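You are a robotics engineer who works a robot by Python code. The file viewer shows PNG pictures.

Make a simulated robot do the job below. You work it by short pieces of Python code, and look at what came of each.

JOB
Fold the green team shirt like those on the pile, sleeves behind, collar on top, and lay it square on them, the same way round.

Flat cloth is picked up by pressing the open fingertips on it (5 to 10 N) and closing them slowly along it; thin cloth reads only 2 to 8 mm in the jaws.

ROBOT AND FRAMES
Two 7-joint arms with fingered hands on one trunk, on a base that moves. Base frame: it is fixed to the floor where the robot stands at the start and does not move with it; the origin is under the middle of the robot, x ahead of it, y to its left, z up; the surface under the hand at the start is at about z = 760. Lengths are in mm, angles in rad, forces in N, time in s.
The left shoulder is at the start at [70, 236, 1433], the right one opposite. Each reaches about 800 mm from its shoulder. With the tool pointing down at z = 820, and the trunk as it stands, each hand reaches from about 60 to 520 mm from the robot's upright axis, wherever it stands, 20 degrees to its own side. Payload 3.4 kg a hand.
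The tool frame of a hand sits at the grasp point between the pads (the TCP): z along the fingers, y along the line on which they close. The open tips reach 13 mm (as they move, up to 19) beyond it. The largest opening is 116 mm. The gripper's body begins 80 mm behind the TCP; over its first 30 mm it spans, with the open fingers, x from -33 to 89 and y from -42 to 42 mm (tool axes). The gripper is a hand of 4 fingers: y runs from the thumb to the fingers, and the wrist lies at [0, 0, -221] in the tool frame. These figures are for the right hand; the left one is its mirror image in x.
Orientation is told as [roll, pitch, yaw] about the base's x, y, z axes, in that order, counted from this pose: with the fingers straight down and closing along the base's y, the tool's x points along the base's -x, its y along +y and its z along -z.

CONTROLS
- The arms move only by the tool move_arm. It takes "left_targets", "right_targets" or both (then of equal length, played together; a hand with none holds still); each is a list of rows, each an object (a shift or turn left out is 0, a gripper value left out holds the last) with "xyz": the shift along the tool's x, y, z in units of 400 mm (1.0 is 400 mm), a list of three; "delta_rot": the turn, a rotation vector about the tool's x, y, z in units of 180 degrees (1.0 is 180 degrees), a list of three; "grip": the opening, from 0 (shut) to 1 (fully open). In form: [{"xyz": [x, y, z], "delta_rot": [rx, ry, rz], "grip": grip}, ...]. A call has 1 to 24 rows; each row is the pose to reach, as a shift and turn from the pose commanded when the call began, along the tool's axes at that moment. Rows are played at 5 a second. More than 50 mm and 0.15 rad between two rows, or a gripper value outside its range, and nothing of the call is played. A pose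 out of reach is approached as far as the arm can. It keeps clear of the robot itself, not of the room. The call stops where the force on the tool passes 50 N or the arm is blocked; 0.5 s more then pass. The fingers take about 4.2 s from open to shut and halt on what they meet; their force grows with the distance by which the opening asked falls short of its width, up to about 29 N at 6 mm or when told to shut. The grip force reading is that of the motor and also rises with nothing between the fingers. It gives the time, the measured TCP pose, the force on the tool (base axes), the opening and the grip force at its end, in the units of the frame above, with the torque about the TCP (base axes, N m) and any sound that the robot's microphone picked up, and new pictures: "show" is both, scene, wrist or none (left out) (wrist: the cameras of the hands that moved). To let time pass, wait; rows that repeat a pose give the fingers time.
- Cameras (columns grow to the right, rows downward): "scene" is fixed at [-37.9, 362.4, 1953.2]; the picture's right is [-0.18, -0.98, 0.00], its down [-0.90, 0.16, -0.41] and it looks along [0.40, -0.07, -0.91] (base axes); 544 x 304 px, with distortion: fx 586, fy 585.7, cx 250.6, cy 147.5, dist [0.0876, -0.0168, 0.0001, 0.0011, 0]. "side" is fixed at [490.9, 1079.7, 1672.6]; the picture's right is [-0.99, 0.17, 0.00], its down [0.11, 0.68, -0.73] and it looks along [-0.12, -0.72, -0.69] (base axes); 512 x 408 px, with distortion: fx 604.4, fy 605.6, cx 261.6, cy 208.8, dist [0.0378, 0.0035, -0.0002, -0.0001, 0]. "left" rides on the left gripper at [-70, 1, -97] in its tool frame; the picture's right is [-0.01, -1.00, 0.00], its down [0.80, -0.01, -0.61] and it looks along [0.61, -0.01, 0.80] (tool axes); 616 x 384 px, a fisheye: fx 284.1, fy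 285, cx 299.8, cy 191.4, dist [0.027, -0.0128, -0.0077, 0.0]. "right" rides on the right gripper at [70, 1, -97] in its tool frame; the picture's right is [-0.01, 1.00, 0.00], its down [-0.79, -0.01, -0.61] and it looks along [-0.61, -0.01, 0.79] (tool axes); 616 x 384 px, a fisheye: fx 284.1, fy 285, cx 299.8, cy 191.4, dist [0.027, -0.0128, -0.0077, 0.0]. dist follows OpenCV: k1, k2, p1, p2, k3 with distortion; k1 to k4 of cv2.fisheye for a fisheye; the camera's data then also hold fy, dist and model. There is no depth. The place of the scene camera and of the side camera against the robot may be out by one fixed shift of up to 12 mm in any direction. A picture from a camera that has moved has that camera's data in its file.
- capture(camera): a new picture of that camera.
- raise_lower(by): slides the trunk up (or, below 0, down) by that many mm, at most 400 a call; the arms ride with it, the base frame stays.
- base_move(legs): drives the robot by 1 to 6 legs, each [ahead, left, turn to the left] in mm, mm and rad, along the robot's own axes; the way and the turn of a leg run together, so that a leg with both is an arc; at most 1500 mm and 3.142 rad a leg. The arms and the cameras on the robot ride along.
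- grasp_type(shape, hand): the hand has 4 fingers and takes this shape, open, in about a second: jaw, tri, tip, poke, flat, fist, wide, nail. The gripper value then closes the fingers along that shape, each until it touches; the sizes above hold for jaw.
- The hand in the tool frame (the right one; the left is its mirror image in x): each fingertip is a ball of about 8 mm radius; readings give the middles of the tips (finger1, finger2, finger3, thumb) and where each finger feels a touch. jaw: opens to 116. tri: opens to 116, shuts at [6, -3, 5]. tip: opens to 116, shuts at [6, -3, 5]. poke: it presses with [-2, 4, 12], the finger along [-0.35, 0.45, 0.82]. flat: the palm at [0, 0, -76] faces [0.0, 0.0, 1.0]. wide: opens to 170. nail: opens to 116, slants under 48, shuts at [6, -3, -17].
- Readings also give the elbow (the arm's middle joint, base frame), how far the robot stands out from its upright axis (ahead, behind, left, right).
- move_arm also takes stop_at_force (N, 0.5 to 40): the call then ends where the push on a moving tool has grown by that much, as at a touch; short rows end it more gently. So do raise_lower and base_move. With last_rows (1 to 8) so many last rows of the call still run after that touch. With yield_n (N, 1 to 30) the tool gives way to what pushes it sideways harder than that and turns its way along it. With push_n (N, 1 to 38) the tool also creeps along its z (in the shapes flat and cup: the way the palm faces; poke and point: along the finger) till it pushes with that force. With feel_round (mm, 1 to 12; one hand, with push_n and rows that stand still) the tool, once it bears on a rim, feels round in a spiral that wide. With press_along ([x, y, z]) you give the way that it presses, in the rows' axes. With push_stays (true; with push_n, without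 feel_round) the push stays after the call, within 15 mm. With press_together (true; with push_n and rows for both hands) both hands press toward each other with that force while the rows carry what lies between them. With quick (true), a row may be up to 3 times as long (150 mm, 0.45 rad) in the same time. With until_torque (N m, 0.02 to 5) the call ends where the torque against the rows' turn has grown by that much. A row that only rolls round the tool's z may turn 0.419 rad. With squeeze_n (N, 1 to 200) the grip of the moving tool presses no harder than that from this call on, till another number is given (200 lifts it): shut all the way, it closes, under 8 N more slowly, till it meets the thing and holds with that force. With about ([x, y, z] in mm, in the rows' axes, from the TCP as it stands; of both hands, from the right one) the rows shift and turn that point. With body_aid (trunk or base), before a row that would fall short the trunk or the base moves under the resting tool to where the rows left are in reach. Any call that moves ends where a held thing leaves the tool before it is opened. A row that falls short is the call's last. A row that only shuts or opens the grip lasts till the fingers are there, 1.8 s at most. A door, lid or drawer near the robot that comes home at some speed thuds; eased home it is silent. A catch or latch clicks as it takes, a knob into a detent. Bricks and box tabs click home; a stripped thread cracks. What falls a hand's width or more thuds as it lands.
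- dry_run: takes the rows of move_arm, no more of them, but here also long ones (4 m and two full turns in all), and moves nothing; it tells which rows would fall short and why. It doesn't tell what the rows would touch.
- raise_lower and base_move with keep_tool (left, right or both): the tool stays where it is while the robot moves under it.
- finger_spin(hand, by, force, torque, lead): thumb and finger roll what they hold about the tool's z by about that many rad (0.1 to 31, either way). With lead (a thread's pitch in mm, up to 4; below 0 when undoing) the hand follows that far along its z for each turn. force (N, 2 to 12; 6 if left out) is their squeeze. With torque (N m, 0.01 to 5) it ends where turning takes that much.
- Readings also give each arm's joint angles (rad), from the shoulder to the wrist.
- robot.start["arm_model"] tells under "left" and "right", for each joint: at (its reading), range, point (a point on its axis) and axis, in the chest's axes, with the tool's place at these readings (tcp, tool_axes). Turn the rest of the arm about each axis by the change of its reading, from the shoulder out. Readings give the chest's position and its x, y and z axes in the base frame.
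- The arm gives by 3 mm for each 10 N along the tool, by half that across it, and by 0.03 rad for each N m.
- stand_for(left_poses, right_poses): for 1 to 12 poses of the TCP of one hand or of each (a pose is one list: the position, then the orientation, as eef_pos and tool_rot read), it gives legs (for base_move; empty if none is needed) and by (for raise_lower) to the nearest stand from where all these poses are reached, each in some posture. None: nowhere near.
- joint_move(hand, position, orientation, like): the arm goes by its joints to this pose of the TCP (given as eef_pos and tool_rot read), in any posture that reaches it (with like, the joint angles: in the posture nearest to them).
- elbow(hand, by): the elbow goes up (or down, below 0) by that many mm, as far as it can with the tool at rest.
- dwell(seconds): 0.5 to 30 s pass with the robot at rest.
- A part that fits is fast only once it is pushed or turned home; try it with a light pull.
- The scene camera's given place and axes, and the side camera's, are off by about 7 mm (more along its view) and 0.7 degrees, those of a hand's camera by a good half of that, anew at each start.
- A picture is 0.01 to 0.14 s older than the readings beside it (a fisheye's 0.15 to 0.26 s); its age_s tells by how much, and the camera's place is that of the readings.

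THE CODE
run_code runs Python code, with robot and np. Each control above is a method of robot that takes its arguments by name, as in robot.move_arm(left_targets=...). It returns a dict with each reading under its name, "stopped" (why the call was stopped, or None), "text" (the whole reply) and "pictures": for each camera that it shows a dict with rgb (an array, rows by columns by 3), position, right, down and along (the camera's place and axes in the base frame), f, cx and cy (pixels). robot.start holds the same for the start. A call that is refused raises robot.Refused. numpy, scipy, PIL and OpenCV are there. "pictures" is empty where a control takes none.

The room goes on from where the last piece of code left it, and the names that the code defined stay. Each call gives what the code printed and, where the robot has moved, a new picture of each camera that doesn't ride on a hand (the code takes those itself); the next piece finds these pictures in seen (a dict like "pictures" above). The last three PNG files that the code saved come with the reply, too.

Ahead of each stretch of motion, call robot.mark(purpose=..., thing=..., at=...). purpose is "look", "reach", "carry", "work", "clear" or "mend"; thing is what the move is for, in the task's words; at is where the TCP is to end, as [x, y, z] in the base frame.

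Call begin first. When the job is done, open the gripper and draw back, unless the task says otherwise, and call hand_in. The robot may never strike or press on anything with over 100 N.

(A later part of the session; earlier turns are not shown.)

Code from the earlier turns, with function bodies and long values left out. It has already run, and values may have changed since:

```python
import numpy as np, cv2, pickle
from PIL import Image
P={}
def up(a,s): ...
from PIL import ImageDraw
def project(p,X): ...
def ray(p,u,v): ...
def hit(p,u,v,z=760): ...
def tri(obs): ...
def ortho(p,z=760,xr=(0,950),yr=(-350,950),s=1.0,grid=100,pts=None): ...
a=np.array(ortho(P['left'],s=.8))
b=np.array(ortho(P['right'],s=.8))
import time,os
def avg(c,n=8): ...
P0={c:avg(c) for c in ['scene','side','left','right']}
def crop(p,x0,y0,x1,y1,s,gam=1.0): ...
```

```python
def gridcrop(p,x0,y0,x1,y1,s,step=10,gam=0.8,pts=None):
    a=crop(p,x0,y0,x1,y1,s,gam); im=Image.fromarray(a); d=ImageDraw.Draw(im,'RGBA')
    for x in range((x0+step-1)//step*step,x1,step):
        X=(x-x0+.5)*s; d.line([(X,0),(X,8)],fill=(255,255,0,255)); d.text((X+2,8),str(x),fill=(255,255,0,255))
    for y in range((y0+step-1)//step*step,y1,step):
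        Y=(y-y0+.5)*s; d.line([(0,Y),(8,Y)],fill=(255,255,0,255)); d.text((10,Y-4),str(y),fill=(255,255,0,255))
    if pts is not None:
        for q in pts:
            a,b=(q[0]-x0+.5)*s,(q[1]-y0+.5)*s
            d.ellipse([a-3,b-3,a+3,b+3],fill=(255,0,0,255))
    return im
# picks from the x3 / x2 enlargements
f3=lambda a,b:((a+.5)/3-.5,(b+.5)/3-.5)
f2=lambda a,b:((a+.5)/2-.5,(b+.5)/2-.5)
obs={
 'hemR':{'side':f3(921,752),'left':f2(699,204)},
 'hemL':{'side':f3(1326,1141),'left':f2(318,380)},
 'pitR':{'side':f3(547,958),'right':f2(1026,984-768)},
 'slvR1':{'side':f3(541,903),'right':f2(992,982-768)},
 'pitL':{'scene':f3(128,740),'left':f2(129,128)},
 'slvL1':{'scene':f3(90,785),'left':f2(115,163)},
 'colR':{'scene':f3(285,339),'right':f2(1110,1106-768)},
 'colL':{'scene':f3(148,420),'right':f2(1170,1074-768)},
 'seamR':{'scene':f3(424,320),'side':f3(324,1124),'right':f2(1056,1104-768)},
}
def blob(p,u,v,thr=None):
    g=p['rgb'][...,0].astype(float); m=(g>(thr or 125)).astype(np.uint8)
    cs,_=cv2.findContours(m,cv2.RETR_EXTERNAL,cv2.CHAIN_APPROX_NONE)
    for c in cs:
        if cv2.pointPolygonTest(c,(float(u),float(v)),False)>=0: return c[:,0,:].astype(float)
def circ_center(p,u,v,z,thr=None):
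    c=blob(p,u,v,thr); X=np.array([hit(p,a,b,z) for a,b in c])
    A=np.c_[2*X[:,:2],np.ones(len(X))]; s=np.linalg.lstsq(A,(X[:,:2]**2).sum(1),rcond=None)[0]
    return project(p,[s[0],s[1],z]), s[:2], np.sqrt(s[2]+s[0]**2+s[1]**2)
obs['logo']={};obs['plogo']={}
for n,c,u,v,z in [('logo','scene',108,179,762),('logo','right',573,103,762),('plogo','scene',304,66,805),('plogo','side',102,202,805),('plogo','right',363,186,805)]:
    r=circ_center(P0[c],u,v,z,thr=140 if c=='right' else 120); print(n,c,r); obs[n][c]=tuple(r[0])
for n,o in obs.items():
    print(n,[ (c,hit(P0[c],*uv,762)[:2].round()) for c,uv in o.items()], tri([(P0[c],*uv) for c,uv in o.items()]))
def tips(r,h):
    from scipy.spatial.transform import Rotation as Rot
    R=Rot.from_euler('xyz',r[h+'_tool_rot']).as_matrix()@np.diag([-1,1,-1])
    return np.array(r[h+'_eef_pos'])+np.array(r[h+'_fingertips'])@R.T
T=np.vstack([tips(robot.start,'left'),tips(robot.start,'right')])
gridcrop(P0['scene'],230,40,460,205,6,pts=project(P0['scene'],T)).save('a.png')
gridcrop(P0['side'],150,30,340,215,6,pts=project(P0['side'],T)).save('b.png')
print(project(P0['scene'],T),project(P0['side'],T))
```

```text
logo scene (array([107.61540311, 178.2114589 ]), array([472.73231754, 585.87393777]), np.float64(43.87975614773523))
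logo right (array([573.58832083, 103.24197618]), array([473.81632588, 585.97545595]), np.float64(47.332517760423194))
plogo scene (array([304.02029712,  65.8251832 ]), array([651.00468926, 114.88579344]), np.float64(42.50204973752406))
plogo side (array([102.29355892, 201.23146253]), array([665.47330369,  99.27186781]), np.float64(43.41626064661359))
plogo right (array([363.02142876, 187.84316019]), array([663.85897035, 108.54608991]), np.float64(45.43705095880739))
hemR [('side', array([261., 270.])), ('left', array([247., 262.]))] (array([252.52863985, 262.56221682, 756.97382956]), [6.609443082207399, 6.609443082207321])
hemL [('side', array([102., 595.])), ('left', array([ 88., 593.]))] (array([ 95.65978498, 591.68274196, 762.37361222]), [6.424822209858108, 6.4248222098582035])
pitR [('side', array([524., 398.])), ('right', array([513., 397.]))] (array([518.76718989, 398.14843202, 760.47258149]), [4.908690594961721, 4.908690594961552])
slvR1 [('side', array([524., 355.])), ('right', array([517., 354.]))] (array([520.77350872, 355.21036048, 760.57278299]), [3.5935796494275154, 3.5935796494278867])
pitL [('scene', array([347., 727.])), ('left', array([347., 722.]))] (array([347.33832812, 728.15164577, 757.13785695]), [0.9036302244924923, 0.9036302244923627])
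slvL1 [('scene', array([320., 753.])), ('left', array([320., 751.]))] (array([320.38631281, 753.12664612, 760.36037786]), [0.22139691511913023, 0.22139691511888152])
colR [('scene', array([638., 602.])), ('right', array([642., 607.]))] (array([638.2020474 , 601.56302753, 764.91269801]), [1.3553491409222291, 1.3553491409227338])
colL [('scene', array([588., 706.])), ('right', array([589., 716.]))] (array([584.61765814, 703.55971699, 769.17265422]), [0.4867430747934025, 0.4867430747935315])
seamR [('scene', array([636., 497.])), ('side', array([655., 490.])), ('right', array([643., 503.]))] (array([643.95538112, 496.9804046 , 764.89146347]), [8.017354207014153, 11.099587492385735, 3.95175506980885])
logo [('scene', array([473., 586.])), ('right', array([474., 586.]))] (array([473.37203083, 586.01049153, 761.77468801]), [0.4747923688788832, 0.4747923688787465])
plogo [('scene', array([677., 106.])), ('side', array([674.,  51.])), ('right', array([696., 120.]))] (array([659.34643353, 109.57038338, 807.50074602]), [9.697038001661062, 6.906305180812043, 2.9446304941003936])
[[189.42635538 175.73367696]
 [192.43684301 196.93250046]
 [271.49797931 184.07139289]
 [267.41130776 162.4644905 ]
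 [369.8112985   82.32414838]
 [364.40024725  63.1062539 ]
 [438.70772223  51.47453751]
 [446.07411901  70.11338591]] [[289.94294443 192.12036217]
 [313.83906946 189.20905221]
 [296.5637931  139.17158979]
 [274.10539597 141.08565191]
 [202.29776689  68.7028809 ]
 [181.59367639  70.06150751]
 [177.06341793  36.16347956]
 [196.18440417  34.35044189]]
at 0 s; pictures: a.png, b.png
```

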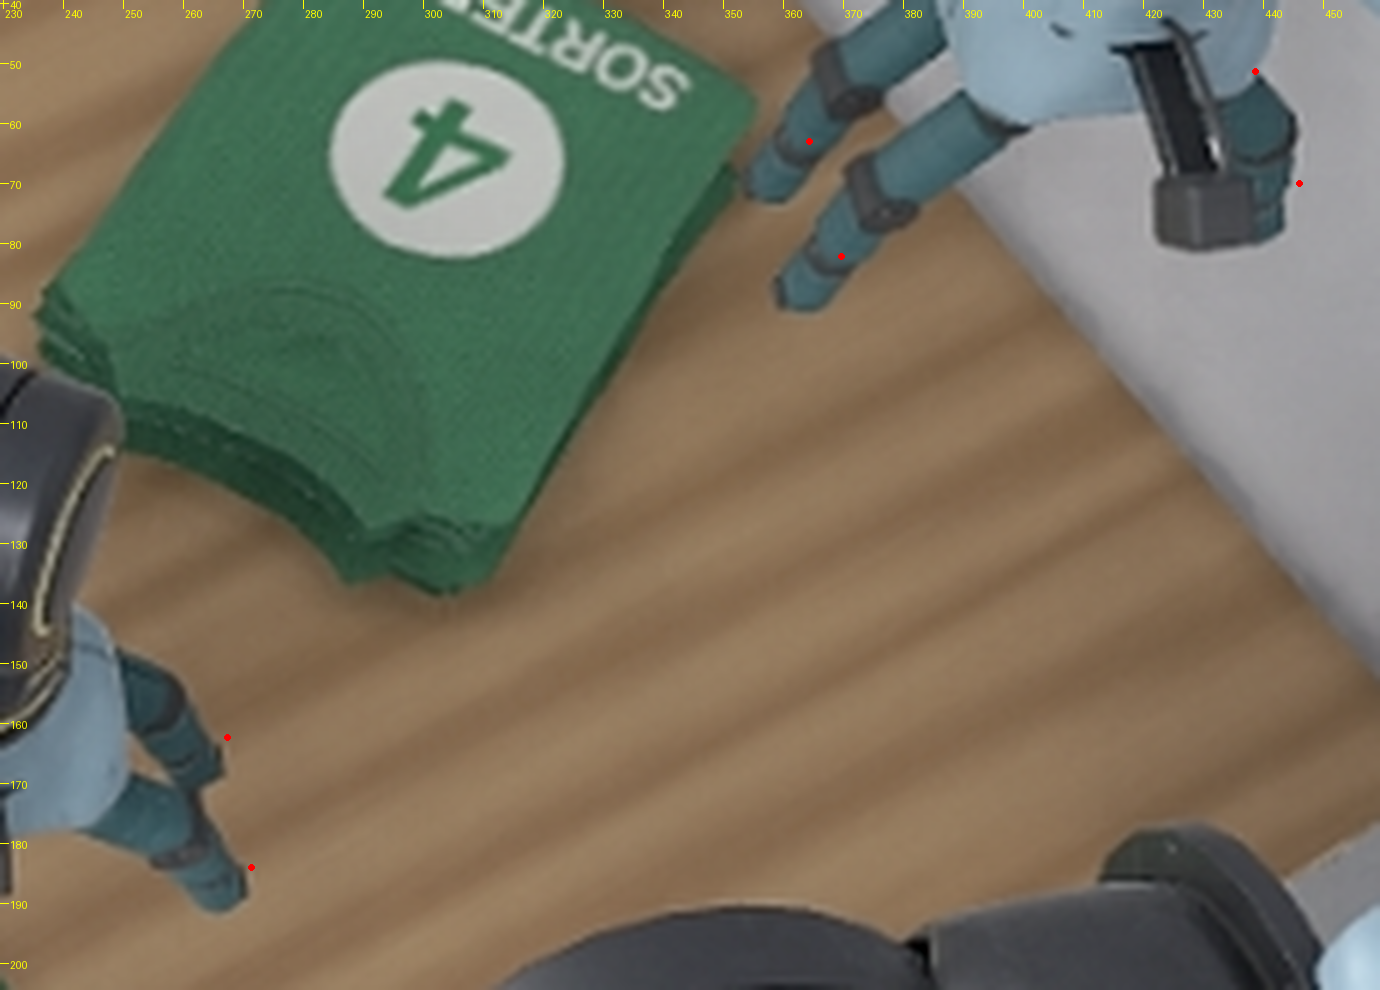

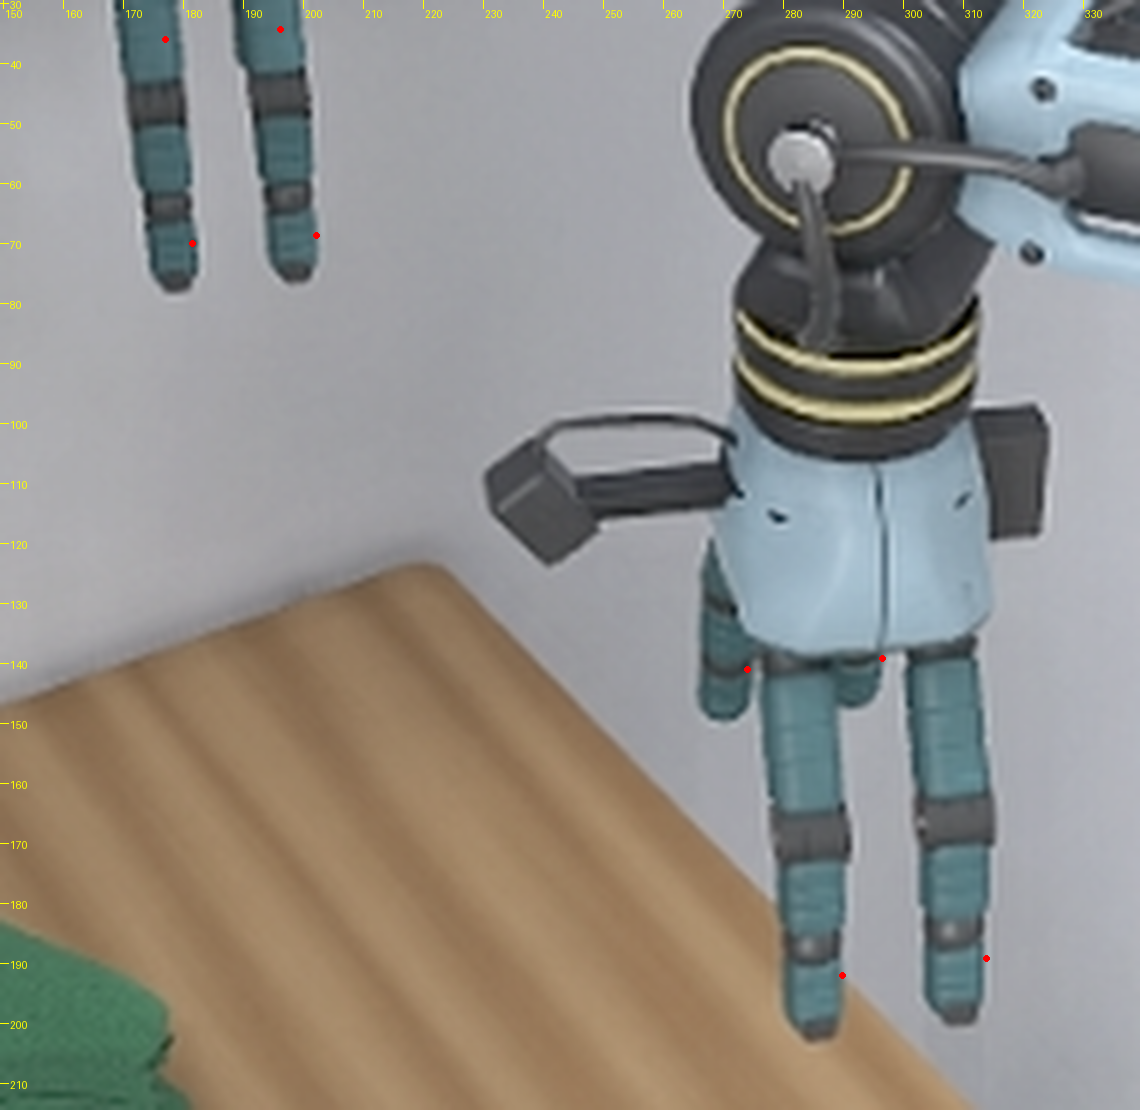

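```python
from scipy.optimize import least_squares
from scipy.spatial.transform import Rotation as Rot
known=[('scene',T[2],(265.8,186.5)),('scene',T[3],(262,165.3)),('scene',T[4],(363,86.5)),('scene',T[5],(358,68.2)),
('side',T[0],(285.3,197.5)),('side',T[1],(308.8,194.8)),('side',T[2],(291.8,143)),('side',T[3],(270,145.3)),('side',T[4],(198.5,72.5)),('side',T[5],(178.3,74))]
cams=['scene','side','left','right']
def adj(p,c):
    # correction in the camera's own axes
    q=dict(p); B=np.array([p['right'],p['down'],p['along']]).T
    q['position']=np.array(p['position'])+B@c[:3]
    B2=B@Rot.from_rotvec(c[3:]).as_matrix()
    q['right'],q['down'],q['along']=B2.T; return q
names=list(obs)
X0=np.array([tri([(P0[c],*uv) for c,uv in obs[n].items()])[0] for n in names])
def res(x):
    C={c:adj(P0[c],x[6*i:6*i+6]) for i,c in enumerate(cams)}; zt=x[24]; X=x[25:].reshape(-1,3); r=[]
    for i,c in enumerate(cams):
        s=(9,0.012) if i<2 else (2.5,0.005)
        r+=list(x[6*i:6*i+3]/s[0])+list(x[6*i+3:6*i+6]/s[1])
    r.append((zt-762)/5)
    for n,Xn in zip(names,X):
        for c,uv in obs[n].items(): r+=list((project(C[c],Xn)-uv)/(0.3 if 'logo' in n else 0.6))
        if n!='plogo': r.append((Xn[2]-zt)/0.5)
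    for c,Xn,uv in known: r+=list((project(C[c],Xn)-uv)/0.8)
    return np.array(r)
s=least_squares(res,np.r_[np.zeros(24),762,X0.ravel()])
CORR={c:s.x[6*i:6*i+6] for i,c in enumerate(cams)}
np.set_printoptions(suppress=True,precision=3,linewidth=150)
print(CORR,s.x[24],s.cost,np.abs(s.fun).max())
PT=dict(zip(names,s.x[25:].reshape(-1,3)))
for n in PT: print(n,PT[n].round(1))
C0={c:adj(P0[c],CORR[c]) for c in cams}
e=[hit(C0['side'],*f3(*q),760) for q in [(700,398),(1000,703),(1480,1195)]]+[hit(C0['left'],*f2(*q),760) for q in [(1100,171),(700,298),(400,397)]]
e=np.array(e);print(e); print(np.degrees(np.arctan(np.polyfit(e[:,1],e[:,0],1)[0])))
```

```text
{'scene': array([  2.515,   1.308, -12.755,   0.006,   0.006,  -0.005]), 'side': array([ 6.296, -1.104,  3.892,  0.007,  0.002, -0.008]), 'left': array([ 1.04 , -0.048,  0.254,  0.001,  0.003, -0.002]), 'right': array([ 1.215, -0.517,  0.1  ,  0.003, -0.008,  0.004])} 765.9472481886589 16.905447711939168 2.237530148728979
hemR [249.3 261.1 765.9]
hemL [ 90.3 586.3 766. ]
pitR [512.4 391.4 765.7]
slvR1 [514.3 348.7 765.8]
pitL [346.5 717.2 765.9]
slvL1 [319.9 743.6 766. ]
colR [640.6 593.3 766. ]
colL [589.  697.4 766.1]
seamR [641.2 488.1 766.2]
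logo [474.8 576.2 765.8]
plogo [653.9 103.  815.5]
[[ 344.915 -173.01   760.   ]
 [ 182.852  218.604  760.   ]
 [  16.67   626.56   760.   ]
 [ 326.251 -111.912  760.   ]
 [ 169.767  251.601  760.   ]
 [  67.262  511.372  760.   ]]
-22.433069654161777
at 0 s; pictures: none, as the robot has not moved
```

```python
def orthoF(p,z,o,ang,ar,br,s=1.5,grid=50,pts=None,gam=1.0):
    # frame at o with axis a (picture up) at heading ang, b to its left
    A=np.array([np.cos(ang),np.sin(ang)]);B=np.array([-A[1],A[0]])
    a=np.arange(ar[1],ar[0],-1/s); b=np.arange(br[1],br[0],-1/s)
    bb,aa=np.meshgrid(b,a)
    X=o[0]+aa*A[0]+bb*B[0];Y=o[1]+aa*A[1]+bb*B[1]
    uv=project(p,np.stack([X,Y,np.full_like(X,z)],-1)).astype(np.float32)
    im=cv2.remap(p['rgb'],uv[...,0],uv[...,1],cv2.INTER_CUBIC)
    im=(255*(im/255.)**gam).astype(np.uint8)
    im=Image.fromarray(im); d=ImageDraw.Draw(im,'RGBA')
    if grid:
        for x in range(int(np.ceil(ar[0]/grid))*grid,int(ar[1])+1,grid):
            d.line([(0,(ar[1]-x)*s),(im.size[0],(ar[1]-x)*s)],fill=(255,255,0,55)); d.text((2,(ar[1]-x)*s),str(x),fill=(255,255,0,255))
        for y in range(int(np.ceil(br[0]/grid))*grid,int(br[1])+1,grid):
            d.line([((br[1]-y)*s,0),((br[1]-y)*s,im.size[1])],fill=(255,255,0,55)); d.text(((br[1]-y)*s+2,2),str(y),fill=(255,255,0,255))
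    if pts is not None:
        for q in pts:
            q=np.array(q[:2])-o[:2]; x,y=(br[1]-q@B)*s,(ar[1]-q@A)*s
            d.ellipse([x-3,y-3,x+3,y+3],fill=(255,0,0,255))
    return im
def hs(*ims): 
    h=max(np.array(i).shape[0] for i in ims)
    return Image.fromarray(np.hstack([np.pad(np.array(i),((0,h-np.array(i).shape[0]),(0,4),(0,0))) for i in ims]))
def vs(*ims): 
    w=max(np.array(i).shape[1] for i in ims)
    return Image.fromarray(np.vstack([np.pad(np.array(i),((0,4),(0,w-np.array(i).shape[1]),(0,0))) for i in ims]))
hm=(PT['hemR']+PT['hemL'])/2; cm=(PT['colR']+PT['colL'])/2
sang=np.arctan2(*(cm-hm)[1::-1]); print(hm,np.degrees(sang),np.linalg.norm(cm-hm),np.linalg.norm(PT['hemR']-PT['hemL']))
hs(*[orthoF(C0[c],765,hm,sang,(-60,560),(-320,320),s=1.25) for c in ['scene','side']]).save('a.png')
pang=np.radians(139)
hs(*[orthoF(C0[c],815,PT['plogo'],pang,(-130,200),(-130,130),s=2) for c in ['scene','side','right']]).save('b.png')
TA=np.radians(22)
vs(*[orthoF(C0[c],765,np.zeros(2),TA,(200,960),(-400,800),s=.8,grid=100) for c in ['scene','side']]).save('c.png')
```

```text
[169.836 423.659 765.988] 26.479047892291774 497.118680792875 361.9650739971919
at 0 s; pictures: a.png, b.png, c.png
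```

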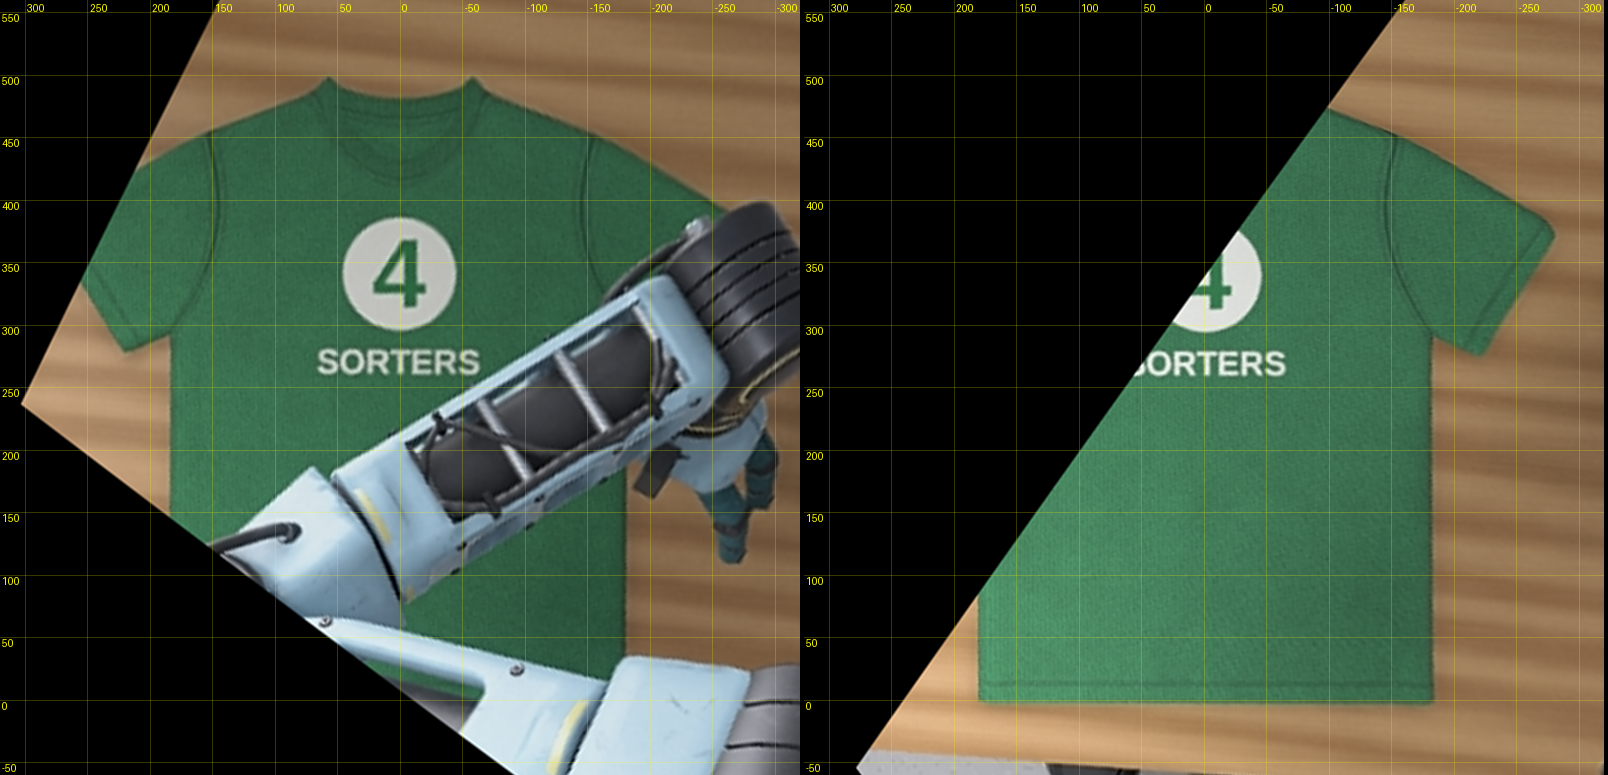

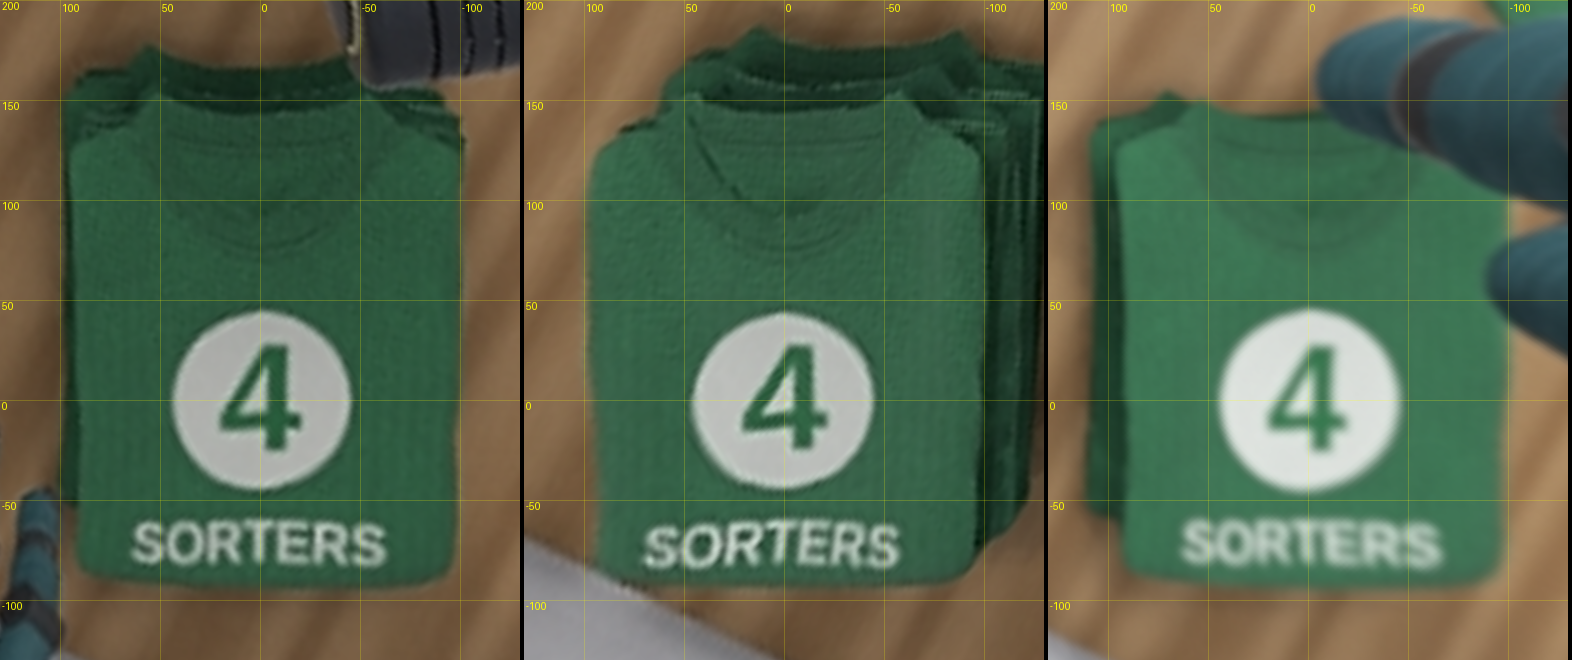

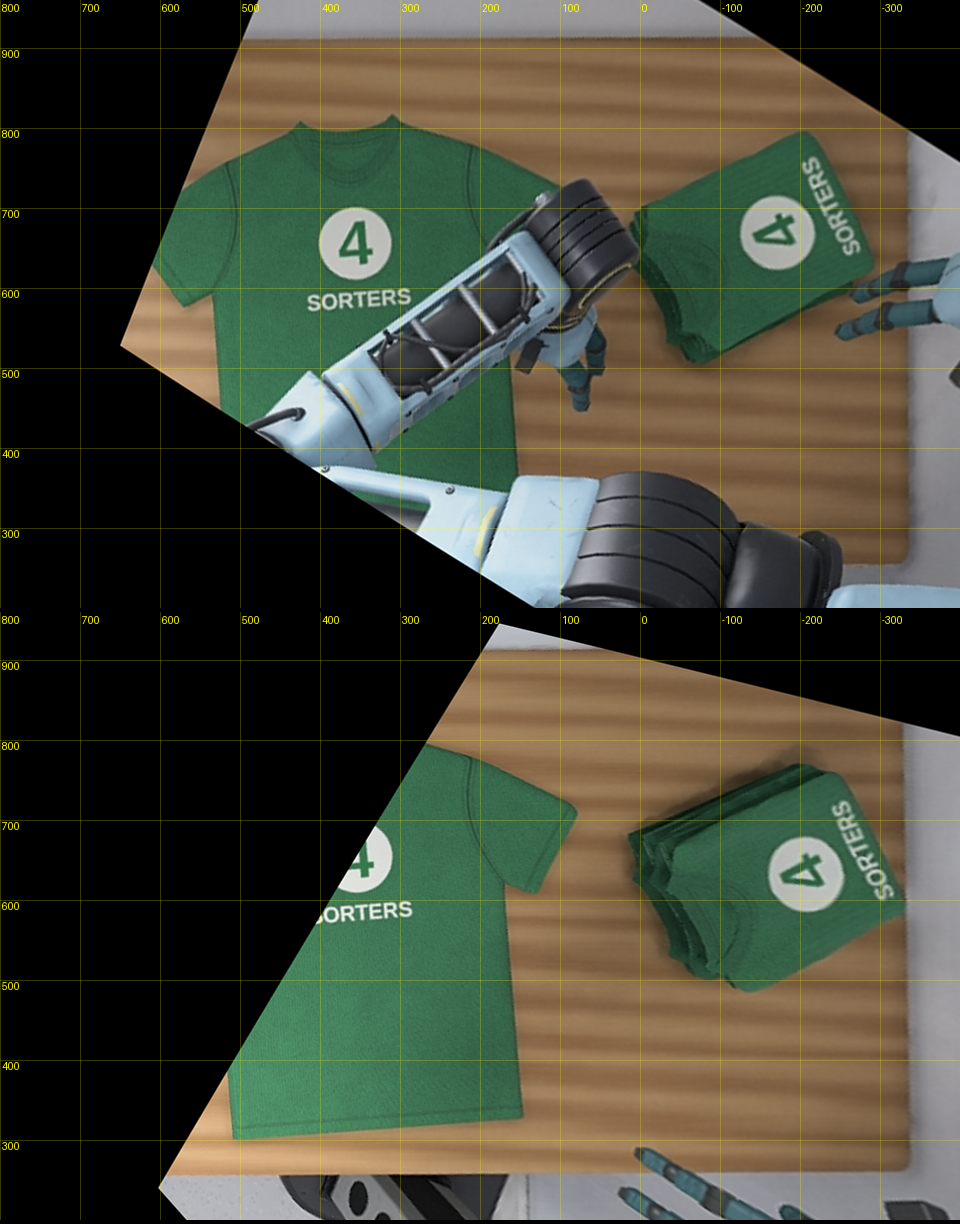

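```python
gridcrop(C0['side'],320,0,512,360,4,step=20,gam=0.6).save('a.png')
gridcrop(C0['left'],310,90,500,330,5,step=20,gam=0.55).save('b.png')
gridcrop(C0['left'],0,20,200,384,4,step=20,gam=0.9).save('c.png')
import shutil,importlib.util
print([ (m,bool(importlib.util.find_spec(m))) for m in ['numba','matplotlib']],shutil.which('gcc'),shutil.which('cc'))
```

```text
[('numba', False), ('matplotlib', False)] None None
at 0 s; pictures: a.png, b.png, c.png
```

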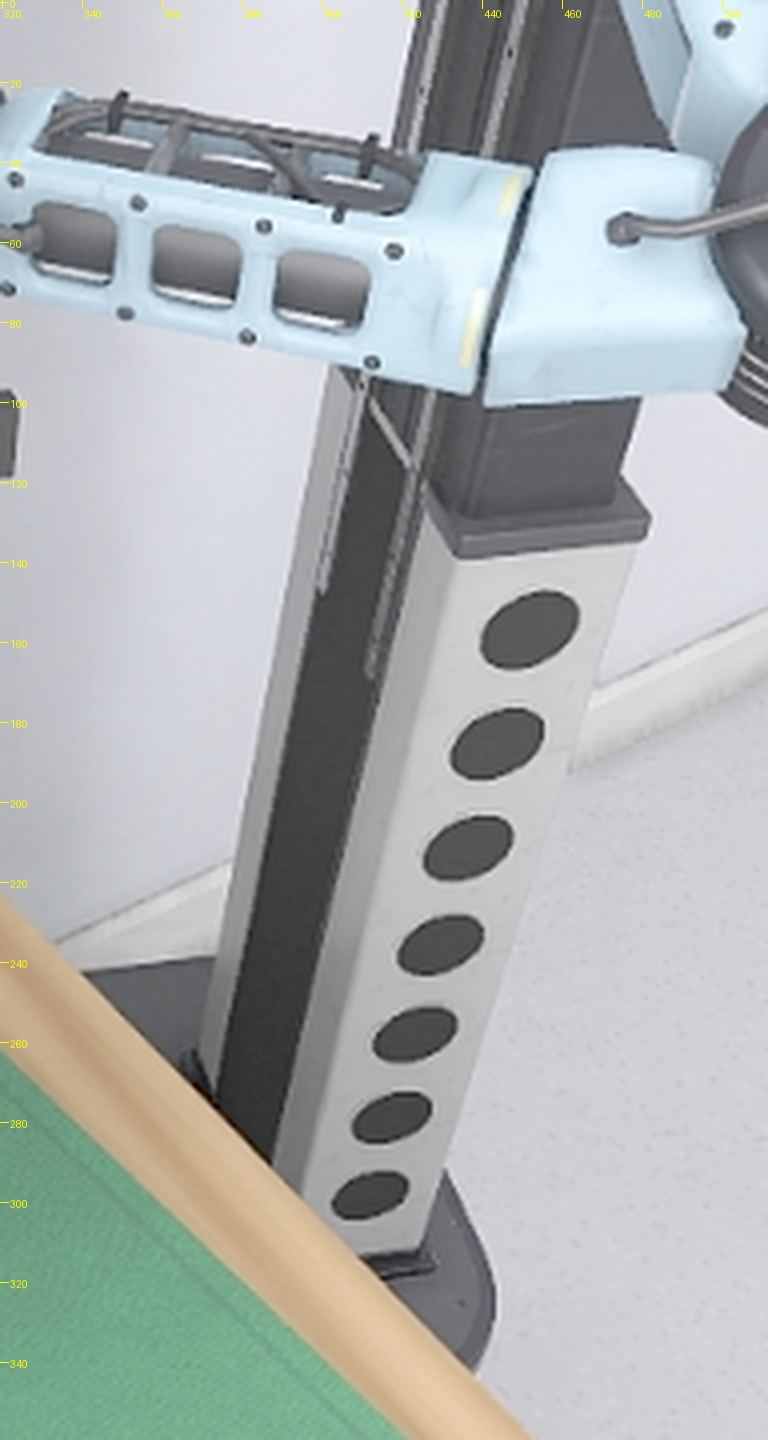

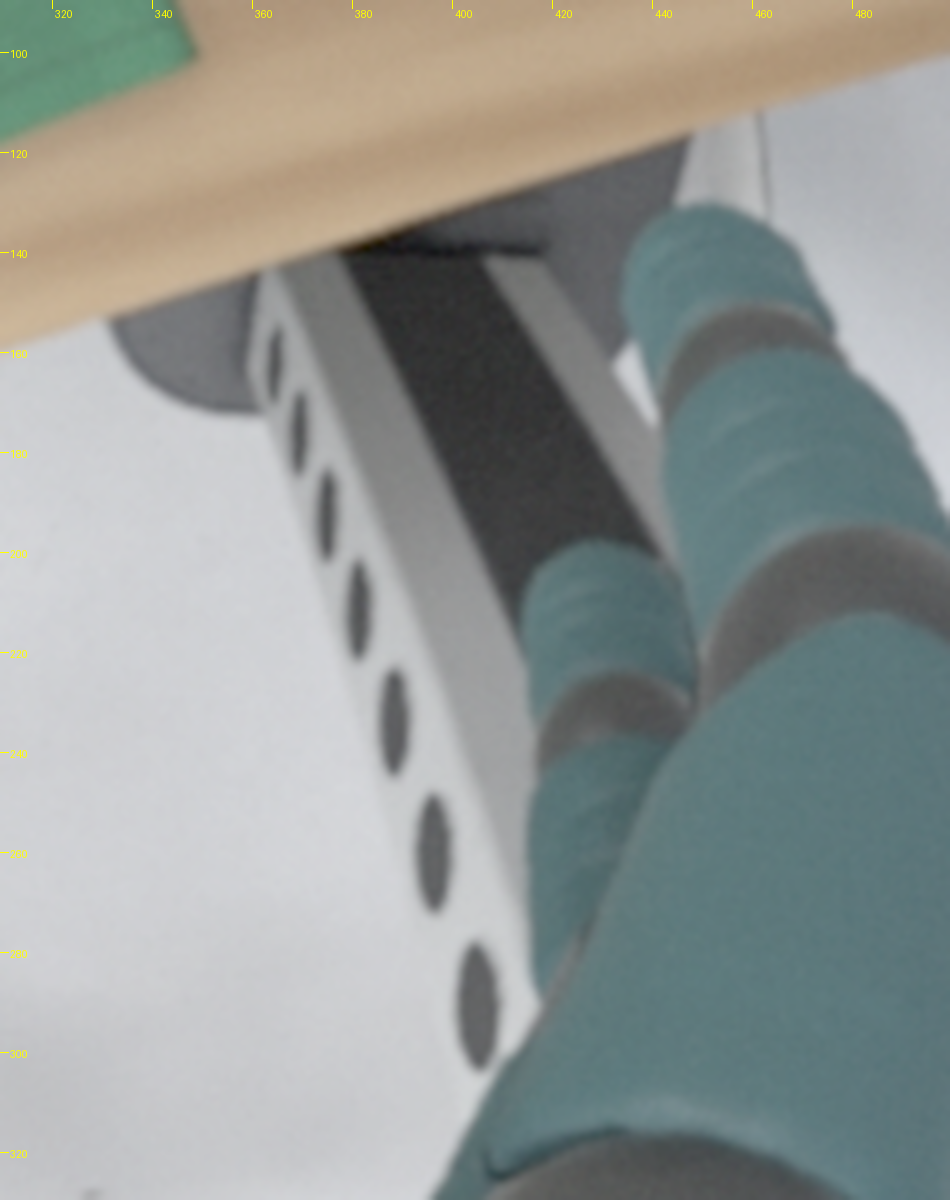

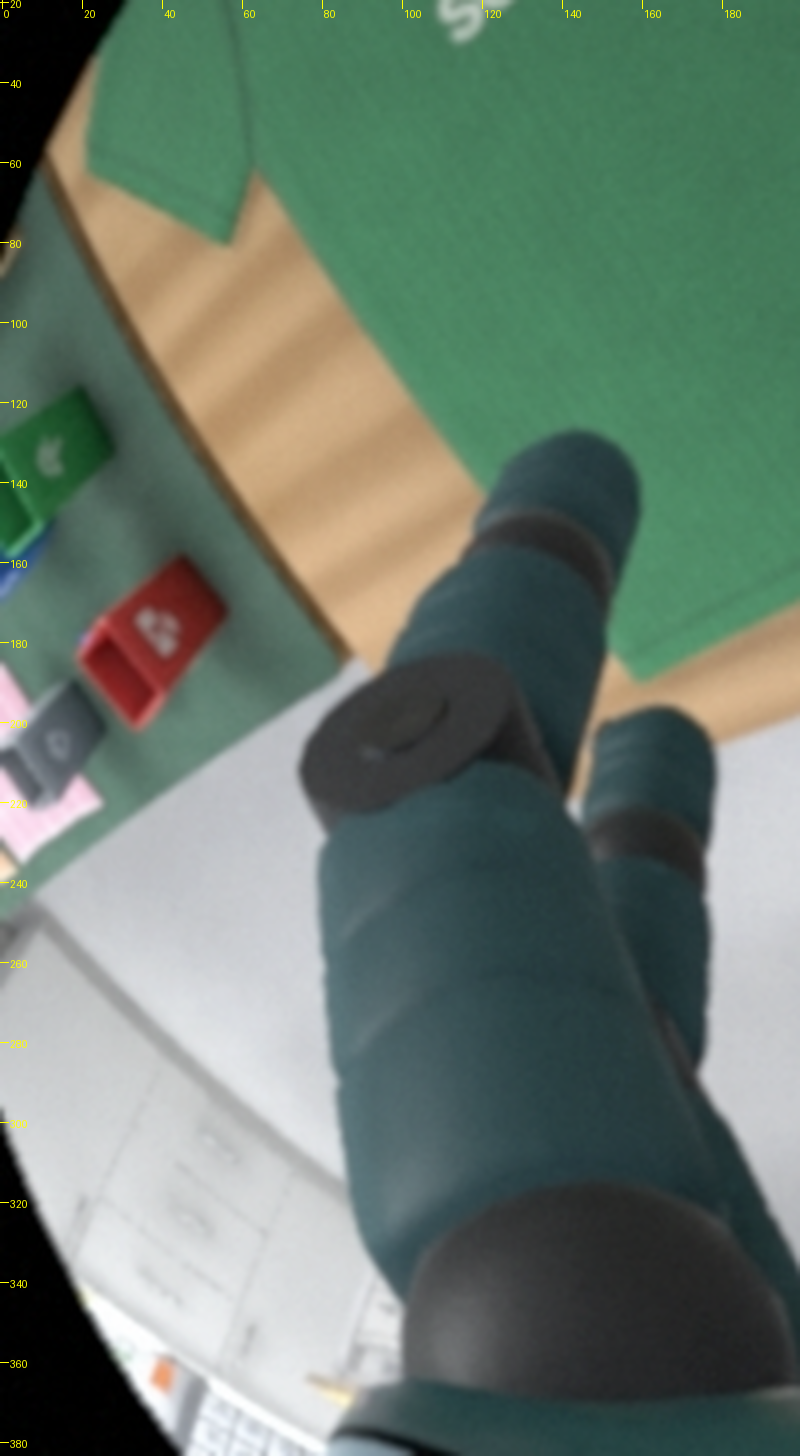

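```python
for a,b in zip([(451.5,156.5),(436,211),(411.5,298)],[(405,290.5),(388,233.5),(364.5,162.5)]):
    print(tri([(C0['side'],*a),(C0['left'],*b)]))
def hitplane(p,u,v,ax,val):
    d=ray(p,u,v); return p['position']+d*(val-p['position'][ax])/d[ax]
yc=tri([(C0['side'],436,211),(C0['left'],388,233.5)])[0][1]
for q in [(434,139),(478,135),(425,311),(481,128)]: print('col',hitplane(C0['side'],*q,1,yc))
zb=hitplane(C0['side'],425,311,1,yc)[2]-15
for q in [(430,291),(441,315),(443,328),(437,342),(340,242),(373,238)]: print('base side',hit(C0['side'],*q,zb))
for q in [(331,153),(340,167),(360,172),(447,117),(432,162)]: print('base left',hit(C0['left'],*q,zb))
nU=np.array([np.cos(TA),np.sin(TA)]);nV=np.array([-nU[1],nU[0]])
def uv(p): p=np.asarray(p,float); return np.r_[p[:2]@nU,p[:2]@nV,p[2:]]
def xy(q): q=np.asarray(q,float); return np.r_[q[0]*nU+q[1]*nV,q[2:]]
for q in [(12,57),(88,184),(84,188),(8,243),(46,159),(56,172),(20,117),(28,132)]: print('bench',uv(hit(C0['left'],*q,770)))
for q in [(10,246),(86,316)]: print('cabinet foot',uv(hit(C0['left'],*q,0)))
for q in [(288,276),(329,329)]: print('posts',uv(hit(C0['left'],*q,0)))
for q in [(333,235),(377,214),(462,192),(511,172)]: print('skirting',uv(hit(C0['side'],*q,0)))
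```

```text
(array([-104.158,  109.423,  845.861]), [0.9793005176730829, 0.9793005176729709])
(array([-102.567,  110.883,  682.408]), [1.7709475794989866, 1.7709475794991156])
(array([-101.863,  111.171,  356.191]), [0.8721235201675959, 0.8721235201675972])
col [-51.782 110.883 901.589]
col [-150.21   110.883  900.65 ]
col [-154.916  110.883  288.178]
col [-152.056  110.883  918.605]
base side [-202.665   32.924  273.178]
base side [-201.695  120.777  273.178]
base side [-190.285  164.059  273.178]
base side [-156.476  205.45   273.178]
base side [   8.577 -202.087  273.178]
base side [-100.942 -202.901  273.178]
base left [-114.901  215.337  273.178]
base left [-173.019  177.763  273.178]
base left [-193.428   99.769  273.178]
base left [  50.288 -194.893  273.178]
base left [-139.31  -183.535  273.178]
bench [695.194 654.026 770.   ]
bench [380.57  657.704 770.   ]
bench [377.743 677.481 770.   ]
bench [ 370.64  1306.872  770.   ]
bench [477.606 726.825 770.   ]
bench [441.273 724.684 770.   ]
bench [587.894 724.848 770.   ]
bench [549.992 727.777 770.   ]
cabinet foot [ 108.793 3645.186    0.   ]
cabinet foot [-1172.602  3632.332     0.   ]
posts [-984.886  821.805    0.   ]
posts [-1912.827   809.751     0.   ]
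skirting [-246.85  -431.605   -0.   ]
skirting [-468.143 -436.106   -0.   ]
skirting [-856.316 -358.254    0.   ]
skirting [-1131.035  -344.905     0.   ]
at 0 s; pictures: none, as the robot has not moved
```

```python
AM=robot.start['arm_model']
def rodr(a,t):
    K=np.array([[0,-a[2],a[1]],[a[2],0,-a[0]],[-a[1],a[0],0]]); return np.eye(3)+np.sin(t)*K+(1-np.cos(t))*K@K
ARM={h:dict(at=np.array(AM[h]['at']),rg=np.array(AM[h]['range']),pt=np.array(AM[h]['point']),ax=np.array([a/np.linalg.norm(a) for a in np.array(AM[h]['axis'])]),tcp=np.array(AM[h]['tcp']),R=Rot.from_matrix(np.array(AM[h]['tool_axes']).T).as_matrix()) for h in AM}
def fk(h,q):
    m=ARM[h];R=np.eye(3);t=np.zeros(3);ps=[];axs=[]
    for i in range(7):
        p=R@m['pt'][i]+t;a=R@m['ax'][i];ps.append(p);axs.append(a)
        Ri=rodr(a,q[i]-m['at'][i]);R=Ri@R;t=Ri@(t-p)+p
    return R@m['tcp']+t,R@m['R'],np.array(ps),np.array(axs)
def ik(h,p,R,q0,it=40,null=0.1):
    m=ARM[h];q=np.array(q0,float);lo,hi=m['rg'][:,0]+.03,m['rg'][:,1]-.03;mid=(lo+hi)/2
    for k in range(it):
        x,Rx,ps,axs=fk(h,q)
        e=np.r_[(p-x)/300,Rot.from_matrix(R@Rx.T).as_rotvec()]
        J=np.vstack([np.cross(axs,x-ps).T/300,axs.T])
        Ji=J.T@np.linalg.inv(J@J.T+2e-3*np.eye(6))
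        g=-((q-mid)/((hi-lo)/2))**5
        dq=Ji@e+(null if k<it-8 else 0)*(np.eye(7)-Ji@J)@g
        dq*=min(1,0.4/np.abs(dq).max()); q=np.clip(q+dq,lo,hi)
    x,Rx,ps,axs=fk(h,q)
    return q,np.linalg.norm(p-x),np.linalg.norm(Rot.from_matrix(R@Rx.T).as_rotvec()),ps
Rz=lambda a:Rot.from_euler('z',a).as_matrix()
R0=np.diag([-1.,1,-1])
def toolR(yaw,tx=0,ty=0):
    # yaw in the table frame (deg); tx, ty: lean about the tool's own x and y (deg)
    return Rz(np.radians(yaw))@R0@Rot.from_euler('xy',[tx,ty],degrees=True).as_matrix()
def to_chest(st,p,R):
    Q=Rz(np.radians(st[2])).T
    return Q@(np.array(p,float)-[st[0],st[1],st[3]])-[7.4,2.3,0],Q@R
def from_chest(st,p): return (np.array(p)+[7.4,2.3,0])@Rz(np.radians(st[2])).T+[st[0],st[1],st[3]]
def test(st,h,poses,q=None,pr=True):
    q=ARM[h]['at'] if q is None else q
    out=[]
    for p,R in poses:
        q,e,er,ps=ik(h,*to_chest(st,p,R),q)
        mg=np.minimum(q-ARM[h]['rg'][:,0],ARM[h]['rg'][:,1]-q)
        if pr: print(' ',h,np.round(p),'err %.0f %.2f'%(e,er),'q',q.round(2),'margin %.2f j%d'%(mg.min(),mg.argmin()+1),'elbow',from_chest(st,ps[3]).round(),'sw %.0f'%np.linalg.norm(ps[5]-ps[1]))
    return q
ZT=765
SO=uv(hm); SH=np.degrees(sang-TA)
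def shirt(a,b,z=ZT): 
    c,s=np.cos(np.radians(SH)),np.sin(np.radians(SH)); return np.array([SO[0]+a*c-b*s,SO[1]+a*s+b*c,z])
gL,gR=shirt(443,96,ZT+19),shirt(30,96,ZT+19); print(gL,gR,SH)
for st in [(80,400,-50,1200),(80,360,-45,1200),(40,400,-55,1150),(120,360,-45,1250)]:
    print(st)
    for h,g in (('left',gL),('right',gR)):
        test(st,h,[(g+[0,0,dz],toolR(SH)) for dz in (100,0,200)])
print(robot.stand_for(left_poses=[list(xy(gL))+[0,0,sang]],right_poses=[list(xy(gR))+[0,0,sang]])['text'])
```

```text
[750.325 459.491 784.   ] [338.586 427.238 784.   ] 4.479047892291775
(80, 400, -50, 1200)
  left [750. 459. 884.] err 0 0.00 q [-0.25  1.3   0.21  1.55  1.32 -1.51  2.45] margin 0.49 j6 elbow [ 519.  657. 1130.] sw 453
  left [750. 459. 784.] err 0 0.00 q [-0.03  1.19 -0.18  1.37  1.23 -1.31  2.39] margin 0.61 j7 elbow [ 519.  637. 1093.] sw 484
  left [750. 459. 984.] err 0 0.00 q [-0.32  1.39  0.49  1.61  1.4  -1.74  2.47] margin 0.26 j6 elbow [ 525.  660. 1158.] sw 443
  right [339. 427. 884.] err 80 0.15 q [ 0.78 -0.37 -1.62  1.51  0.85 -1.86 -0.58] margin 0.03 j2 elbow [ 154.  142. 1025.] sw 461
  right [339. 427. 784.] err 54 0.09 q [ 0.5  -0.37 -1.67  1.3   0.55 -1.69 -0.77] margin 0.03 j2 elbow [118. 184. 984.] sw 494
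  right [339. 427. 984.] err 93 0.21 q [ 1.57 -0.37 -1.56  1.58  1.57 -1.58 -0.36] margin 0.03 j2 elbow [ 201.   85. 1201.] sw 447
(80, 360, -45, 1200)
  left [750. 459. 884.] err 0 0.00 q [-0.    1.35 -0.08  1.51  1.35 -1.48  2.39] margin 0.52 j6 elbow [ 508.  642. 1138.] sw 461
  left [750. 459. 784.] err 0 0.00 q [ 0.11  1.15 -0.27  1.32  1.19 -1.34  2.31] margin 0.67 j6 elbow [ 503.  619. 1085.] sw 491
  left [750. 459. 984.] err 0 0.00 q [-0.16  1.52  0.22  1.56  1.52 -1.63  2.41] margin 0.38 j6 elbow [ 512.  649. 1189.] sw 451
  right [339. 427. 884.] err 109 0.20 q [ 0.7  -0.37 -1.61  1.46  0.77 -1.89 -0.52] margin 0.03 j2 elbow [ 166.  119. 1012.] sw 469
  right [339. 427. 784.] err 85 0.14 q [ 0.41 -0.37 -1.64  1.24  0.45 -1.71 -0.73] margin 0.03 j2 elbow [123. 162. 975.] sw 503
  right [339. 427. 984.] err 119 0.26 q [ 1.55 -0.37 -1.55  1.54  1.56 -1.6  -0.26] margin 0.03 j2 elbow [ 228.   57. 1196.] sw 455
(40, 400, -55, 1150)
  left [750. 459. 884.] err 0 0.00 q [-0.42  1.32  0.54  1.41  1.33 -1.64  2.33] margin 0.37 j6 elbow [ 497.  628. 1092.] sw 476
  left [750. 459. 784.] err 0 0.00 q [-0.26  1.33  0.07  1.29  1.4  -1.33  2.31] margin 0.68 j6 elbow [ 501.  617. 1083.] sw 496
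  left [750. 459. 984.] err 0 0.00 q [-0.43  1.42  0.75  1.41  1.38 -1.86  2.33] margin 0.14 j6 elbow [ 506.  623. 1123.] sw 477
  right [339. 427. 884.] err 158 0.31 q [ 1.1  -0.37 -1.59  1.39  1.16 -1.77 -0.58] margin 0.03 j2 elbow [ 118.   97. 1039.] sw 481
  right [339. 427. 784.] err 148 0.25 q [ 0.61 -0.37 -1.64  1.23  0.67 -1.76 -0.82] margin 0.03 j2 elbow [ 73. 162. 949.] sw 505
  right [339. 427. 984.] err 141 0.30 q [ 1.98 -0.37 -1.51  1.37  1.93 -1.45 -0.58] margin 0.03 j2 elbow [ 121.   93. 1250.] sw 483
(120, 360, -45, 1250)
  left [750. 459. 884.] err 0 0.00 q [-0.27  1.15  0.18  1.64  1.16 -1.5   2.43] margin 0.51 j6 elbow [ 517.  653. 1140.] sw 436
  left [750. 459. 784.] err 0 0.00 q [-0.09  0.99 -0.08  1.4   1.01 -1.32  2.34] margin 0.67 j7 elbow [ 510.  625. 1096.] sw 478
  left [750. 459. 984.] err 0 0.00 q [-0.46  1.3   0.51  1.76  1.34 -1.65  2.49] margin 0.35 j6 elbow [ 527.  666. 1187.] sw 413
  right [339. 427. 884.] err 45 0.08 q [ 0.36 -0.37 -1.63  1.51  0.41 -1.91 -0.66] margin 0.03 j2 elbow [ 155.  170. 1020.] sw 461
  right [339. 427. 784.] err 19 0.03 q [ 0.21 -0.37 -1.63  1.25  0.23 -1.63 -0.79] margin 0.03 j2 elbow [ 130.  195. 1010.] sw 502
  right [339. 427. 984.] err 96 0.21 q [ 0.99 -0.37 -1.63  1.66  1.1  -1.87 -0.25] margin 0.03 j2 elbow [ 239.   86. 1114.] sw 432
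legs: [[75.0, 375.0, 0.0], [0.0, 0.0, 0.262]]
by: -200.0
at 0 s; pictures: scene, side
```

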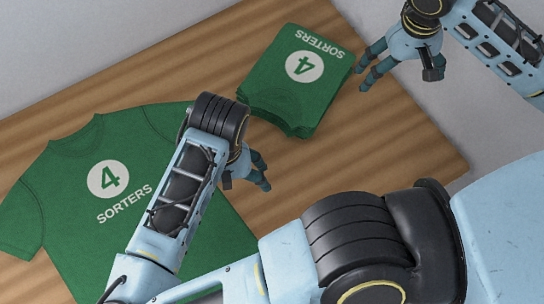

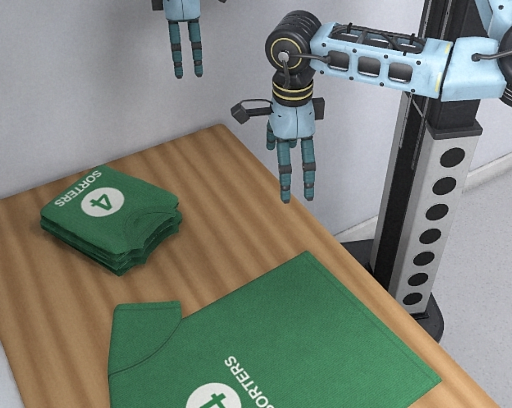

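```python
def brodr(a,t):
    K=np.zeros(a.shape[:-1]+(3,3));K[...,0,1]=-a[...,2];K[...,0,2]=a[...,1];K[...,1,0]=a[...,2];K[...,1,2]=-a[...,0];K[...,2,0]=-a[...,1];K[...,2,1]=a[...,0]
    return np.eye(3)+np.sin(t)[...,None,None]*K+(1-np.cos(t))[...,None,None]*(K@K)
def bfk(h,q):
    m=ARM[h];N=len(q);R=np.tile(np.eye(3),(N,1,1));t=np.zeros((N,3));ps=[];axs=[]
    for i in range(7):
        p=R@m['pt'][i]+t;a=R@m['ax'][i];ps.append(p);axs.append(a)
        Ri=brodr(a,q[:,i]-m['at'][i]);R=Ri@R;t=(Ri@(t-p)[...,None])[...,0]+p
    return R@m['tcp']+t,R@m['R'],np.stack(ps,1),np.stack(axs,1)
def bik(h,p,R,q0,it=50):
    m=ARM[h];q=np.array(np.broadcast_to(q0,(len(p),7)),float);lo,hi=m['rg'][:,0]+.02,m['rg'][:,1]-.02
    for k in range(it):
        x,Rx,ps,axs=bfk(h,q)
        e=np.c_[(p-x)/300,Rot.from_matrix(R@Rx.transpose(0,2,1)).as_rotvec()]
        J=np.concatenate([np.cross(axs,x[:,None]-ps)/300,axs],2).transpose(0,2,1)
        Ji=J.transpose(0,2,1)@np.linalg.inv(J@J.transpose(0,2,1)+1e-3*np.eye(6))
        g=np.exp(-(q-lo)/0.3)-np.exp(-(hi-q)/0.3)
        dq=(Ji@e[...,None])[...,0]
        if k<it-8: dq+=0.3*(g-(Ji@(J@g[...,None]))[...,0])
        dq*=np.minimum(1,0.4/np.abs(dq).max(1))[:,None]; q=np.clip(q+dq,lo,hi)
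    x,Rx,ps,axs=bfk(h,q)
    err=np.linalg.norm(p-x,axis=1)+300*np.linalg.norm(Rot.from_matrix(R@Rx.transpose(0,2,1)).as_rotvec(),axis=1)
    mg=np.minimum(q-m['rg'][:,0],m['rg'][:,1]-q); mg[:,3]=np.minimum(mg[:,3],(q[:,3]-0.45))
    return q,err,np.where(err<3,mg.min(1),-err/100),ps
QS={'left':np.array([0.2,0.7,0,1.6,0.6,-1.5,1.8]),'right':np.array([0.2,0.5,-0.5,1.6,0.6,-1.5,-1.2])}
def scan(stands,poses):
    M=[]
    for h,p,R in poses:
        pr=[to_chest(st,p,R) for st in stands]
        q,e,mg,ps=bik(h,np.array([a for a,b in pr]),np.array([b for a,b in pr]),QS[h]); M.append(mg)
    return np.array(M).T
import itertools
poses=[(h,g+[0,0,dz],toolR(SH)) for h,g in (('left',gL),('right',gR)) for dz in (0,100)]
for u0 in (-30,20,70,120,170):
    S=list(itertools.product([u0],range(300,701,50),range(-70,1,10),(1100,1175,1250)))
    M=scan(S,poses); o=np.argsort(-M.min(1))[:4]
    for i in o: print(S[i],M[i].round(2))
```

```text
(-30, 550, -50, 1100) [-0.14 -0.25 -0.29 -0.23]
(-30, 500, -40, 1100) [-0.35 -0.27  0.08  0.08]
(-30, 600, -50, 1100) [-0.38 -0.28  0.1   0.11]
(-30, 400, -30, 1100) [-0.47 -0.4  -0.38 -0.35]
(20, 600, -50, 1100) [0.25 0.25 0.26 0.26]
(20, 500, -40, 1100) [0.31 0.28 0.19 0.19]
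(20, 650, -60, 1100) [0.34 0.25 0.14 0.14]
(20, 550, -50, 1100) [0.36 0.29 0.14 0.14]
(70, 550, -40, 1175) [0.41 0.33 0.45 0.43]
(70, 500, -30, 1100) [0.36 0.32 0.44 0.45]
(70, 550, -40, 1100) [0.34 0.32 0.43 0.43]
(70, 600, -50, 1175) [0.4  0.32 0.4  0.39]
(120, 500, -30, 1250) [0.38 0.38 0.4  0.47]
(120, 400, -10, 1100) [0.41 0.37 0.39 0.38]
(120, 450, -20, 1175) [0.46 0.38 0.45 0.37]
(120, 500, -40, 1250) [0.5  0.37 0.41 0.37]
(170, 500, -30, 1250) [0.47 0.32 0.32 0.31]
(170, 500, -40, 1250) [0.43 0.28 0.33 0.41]
(170, 450, -30, 1250) [0.47 0.35 0.28 0.36]
(170, 450, -20, 1250) [0.53 0.38 0.28 0.34]
at 0 s; pictures: none, as the robot has not moved
```

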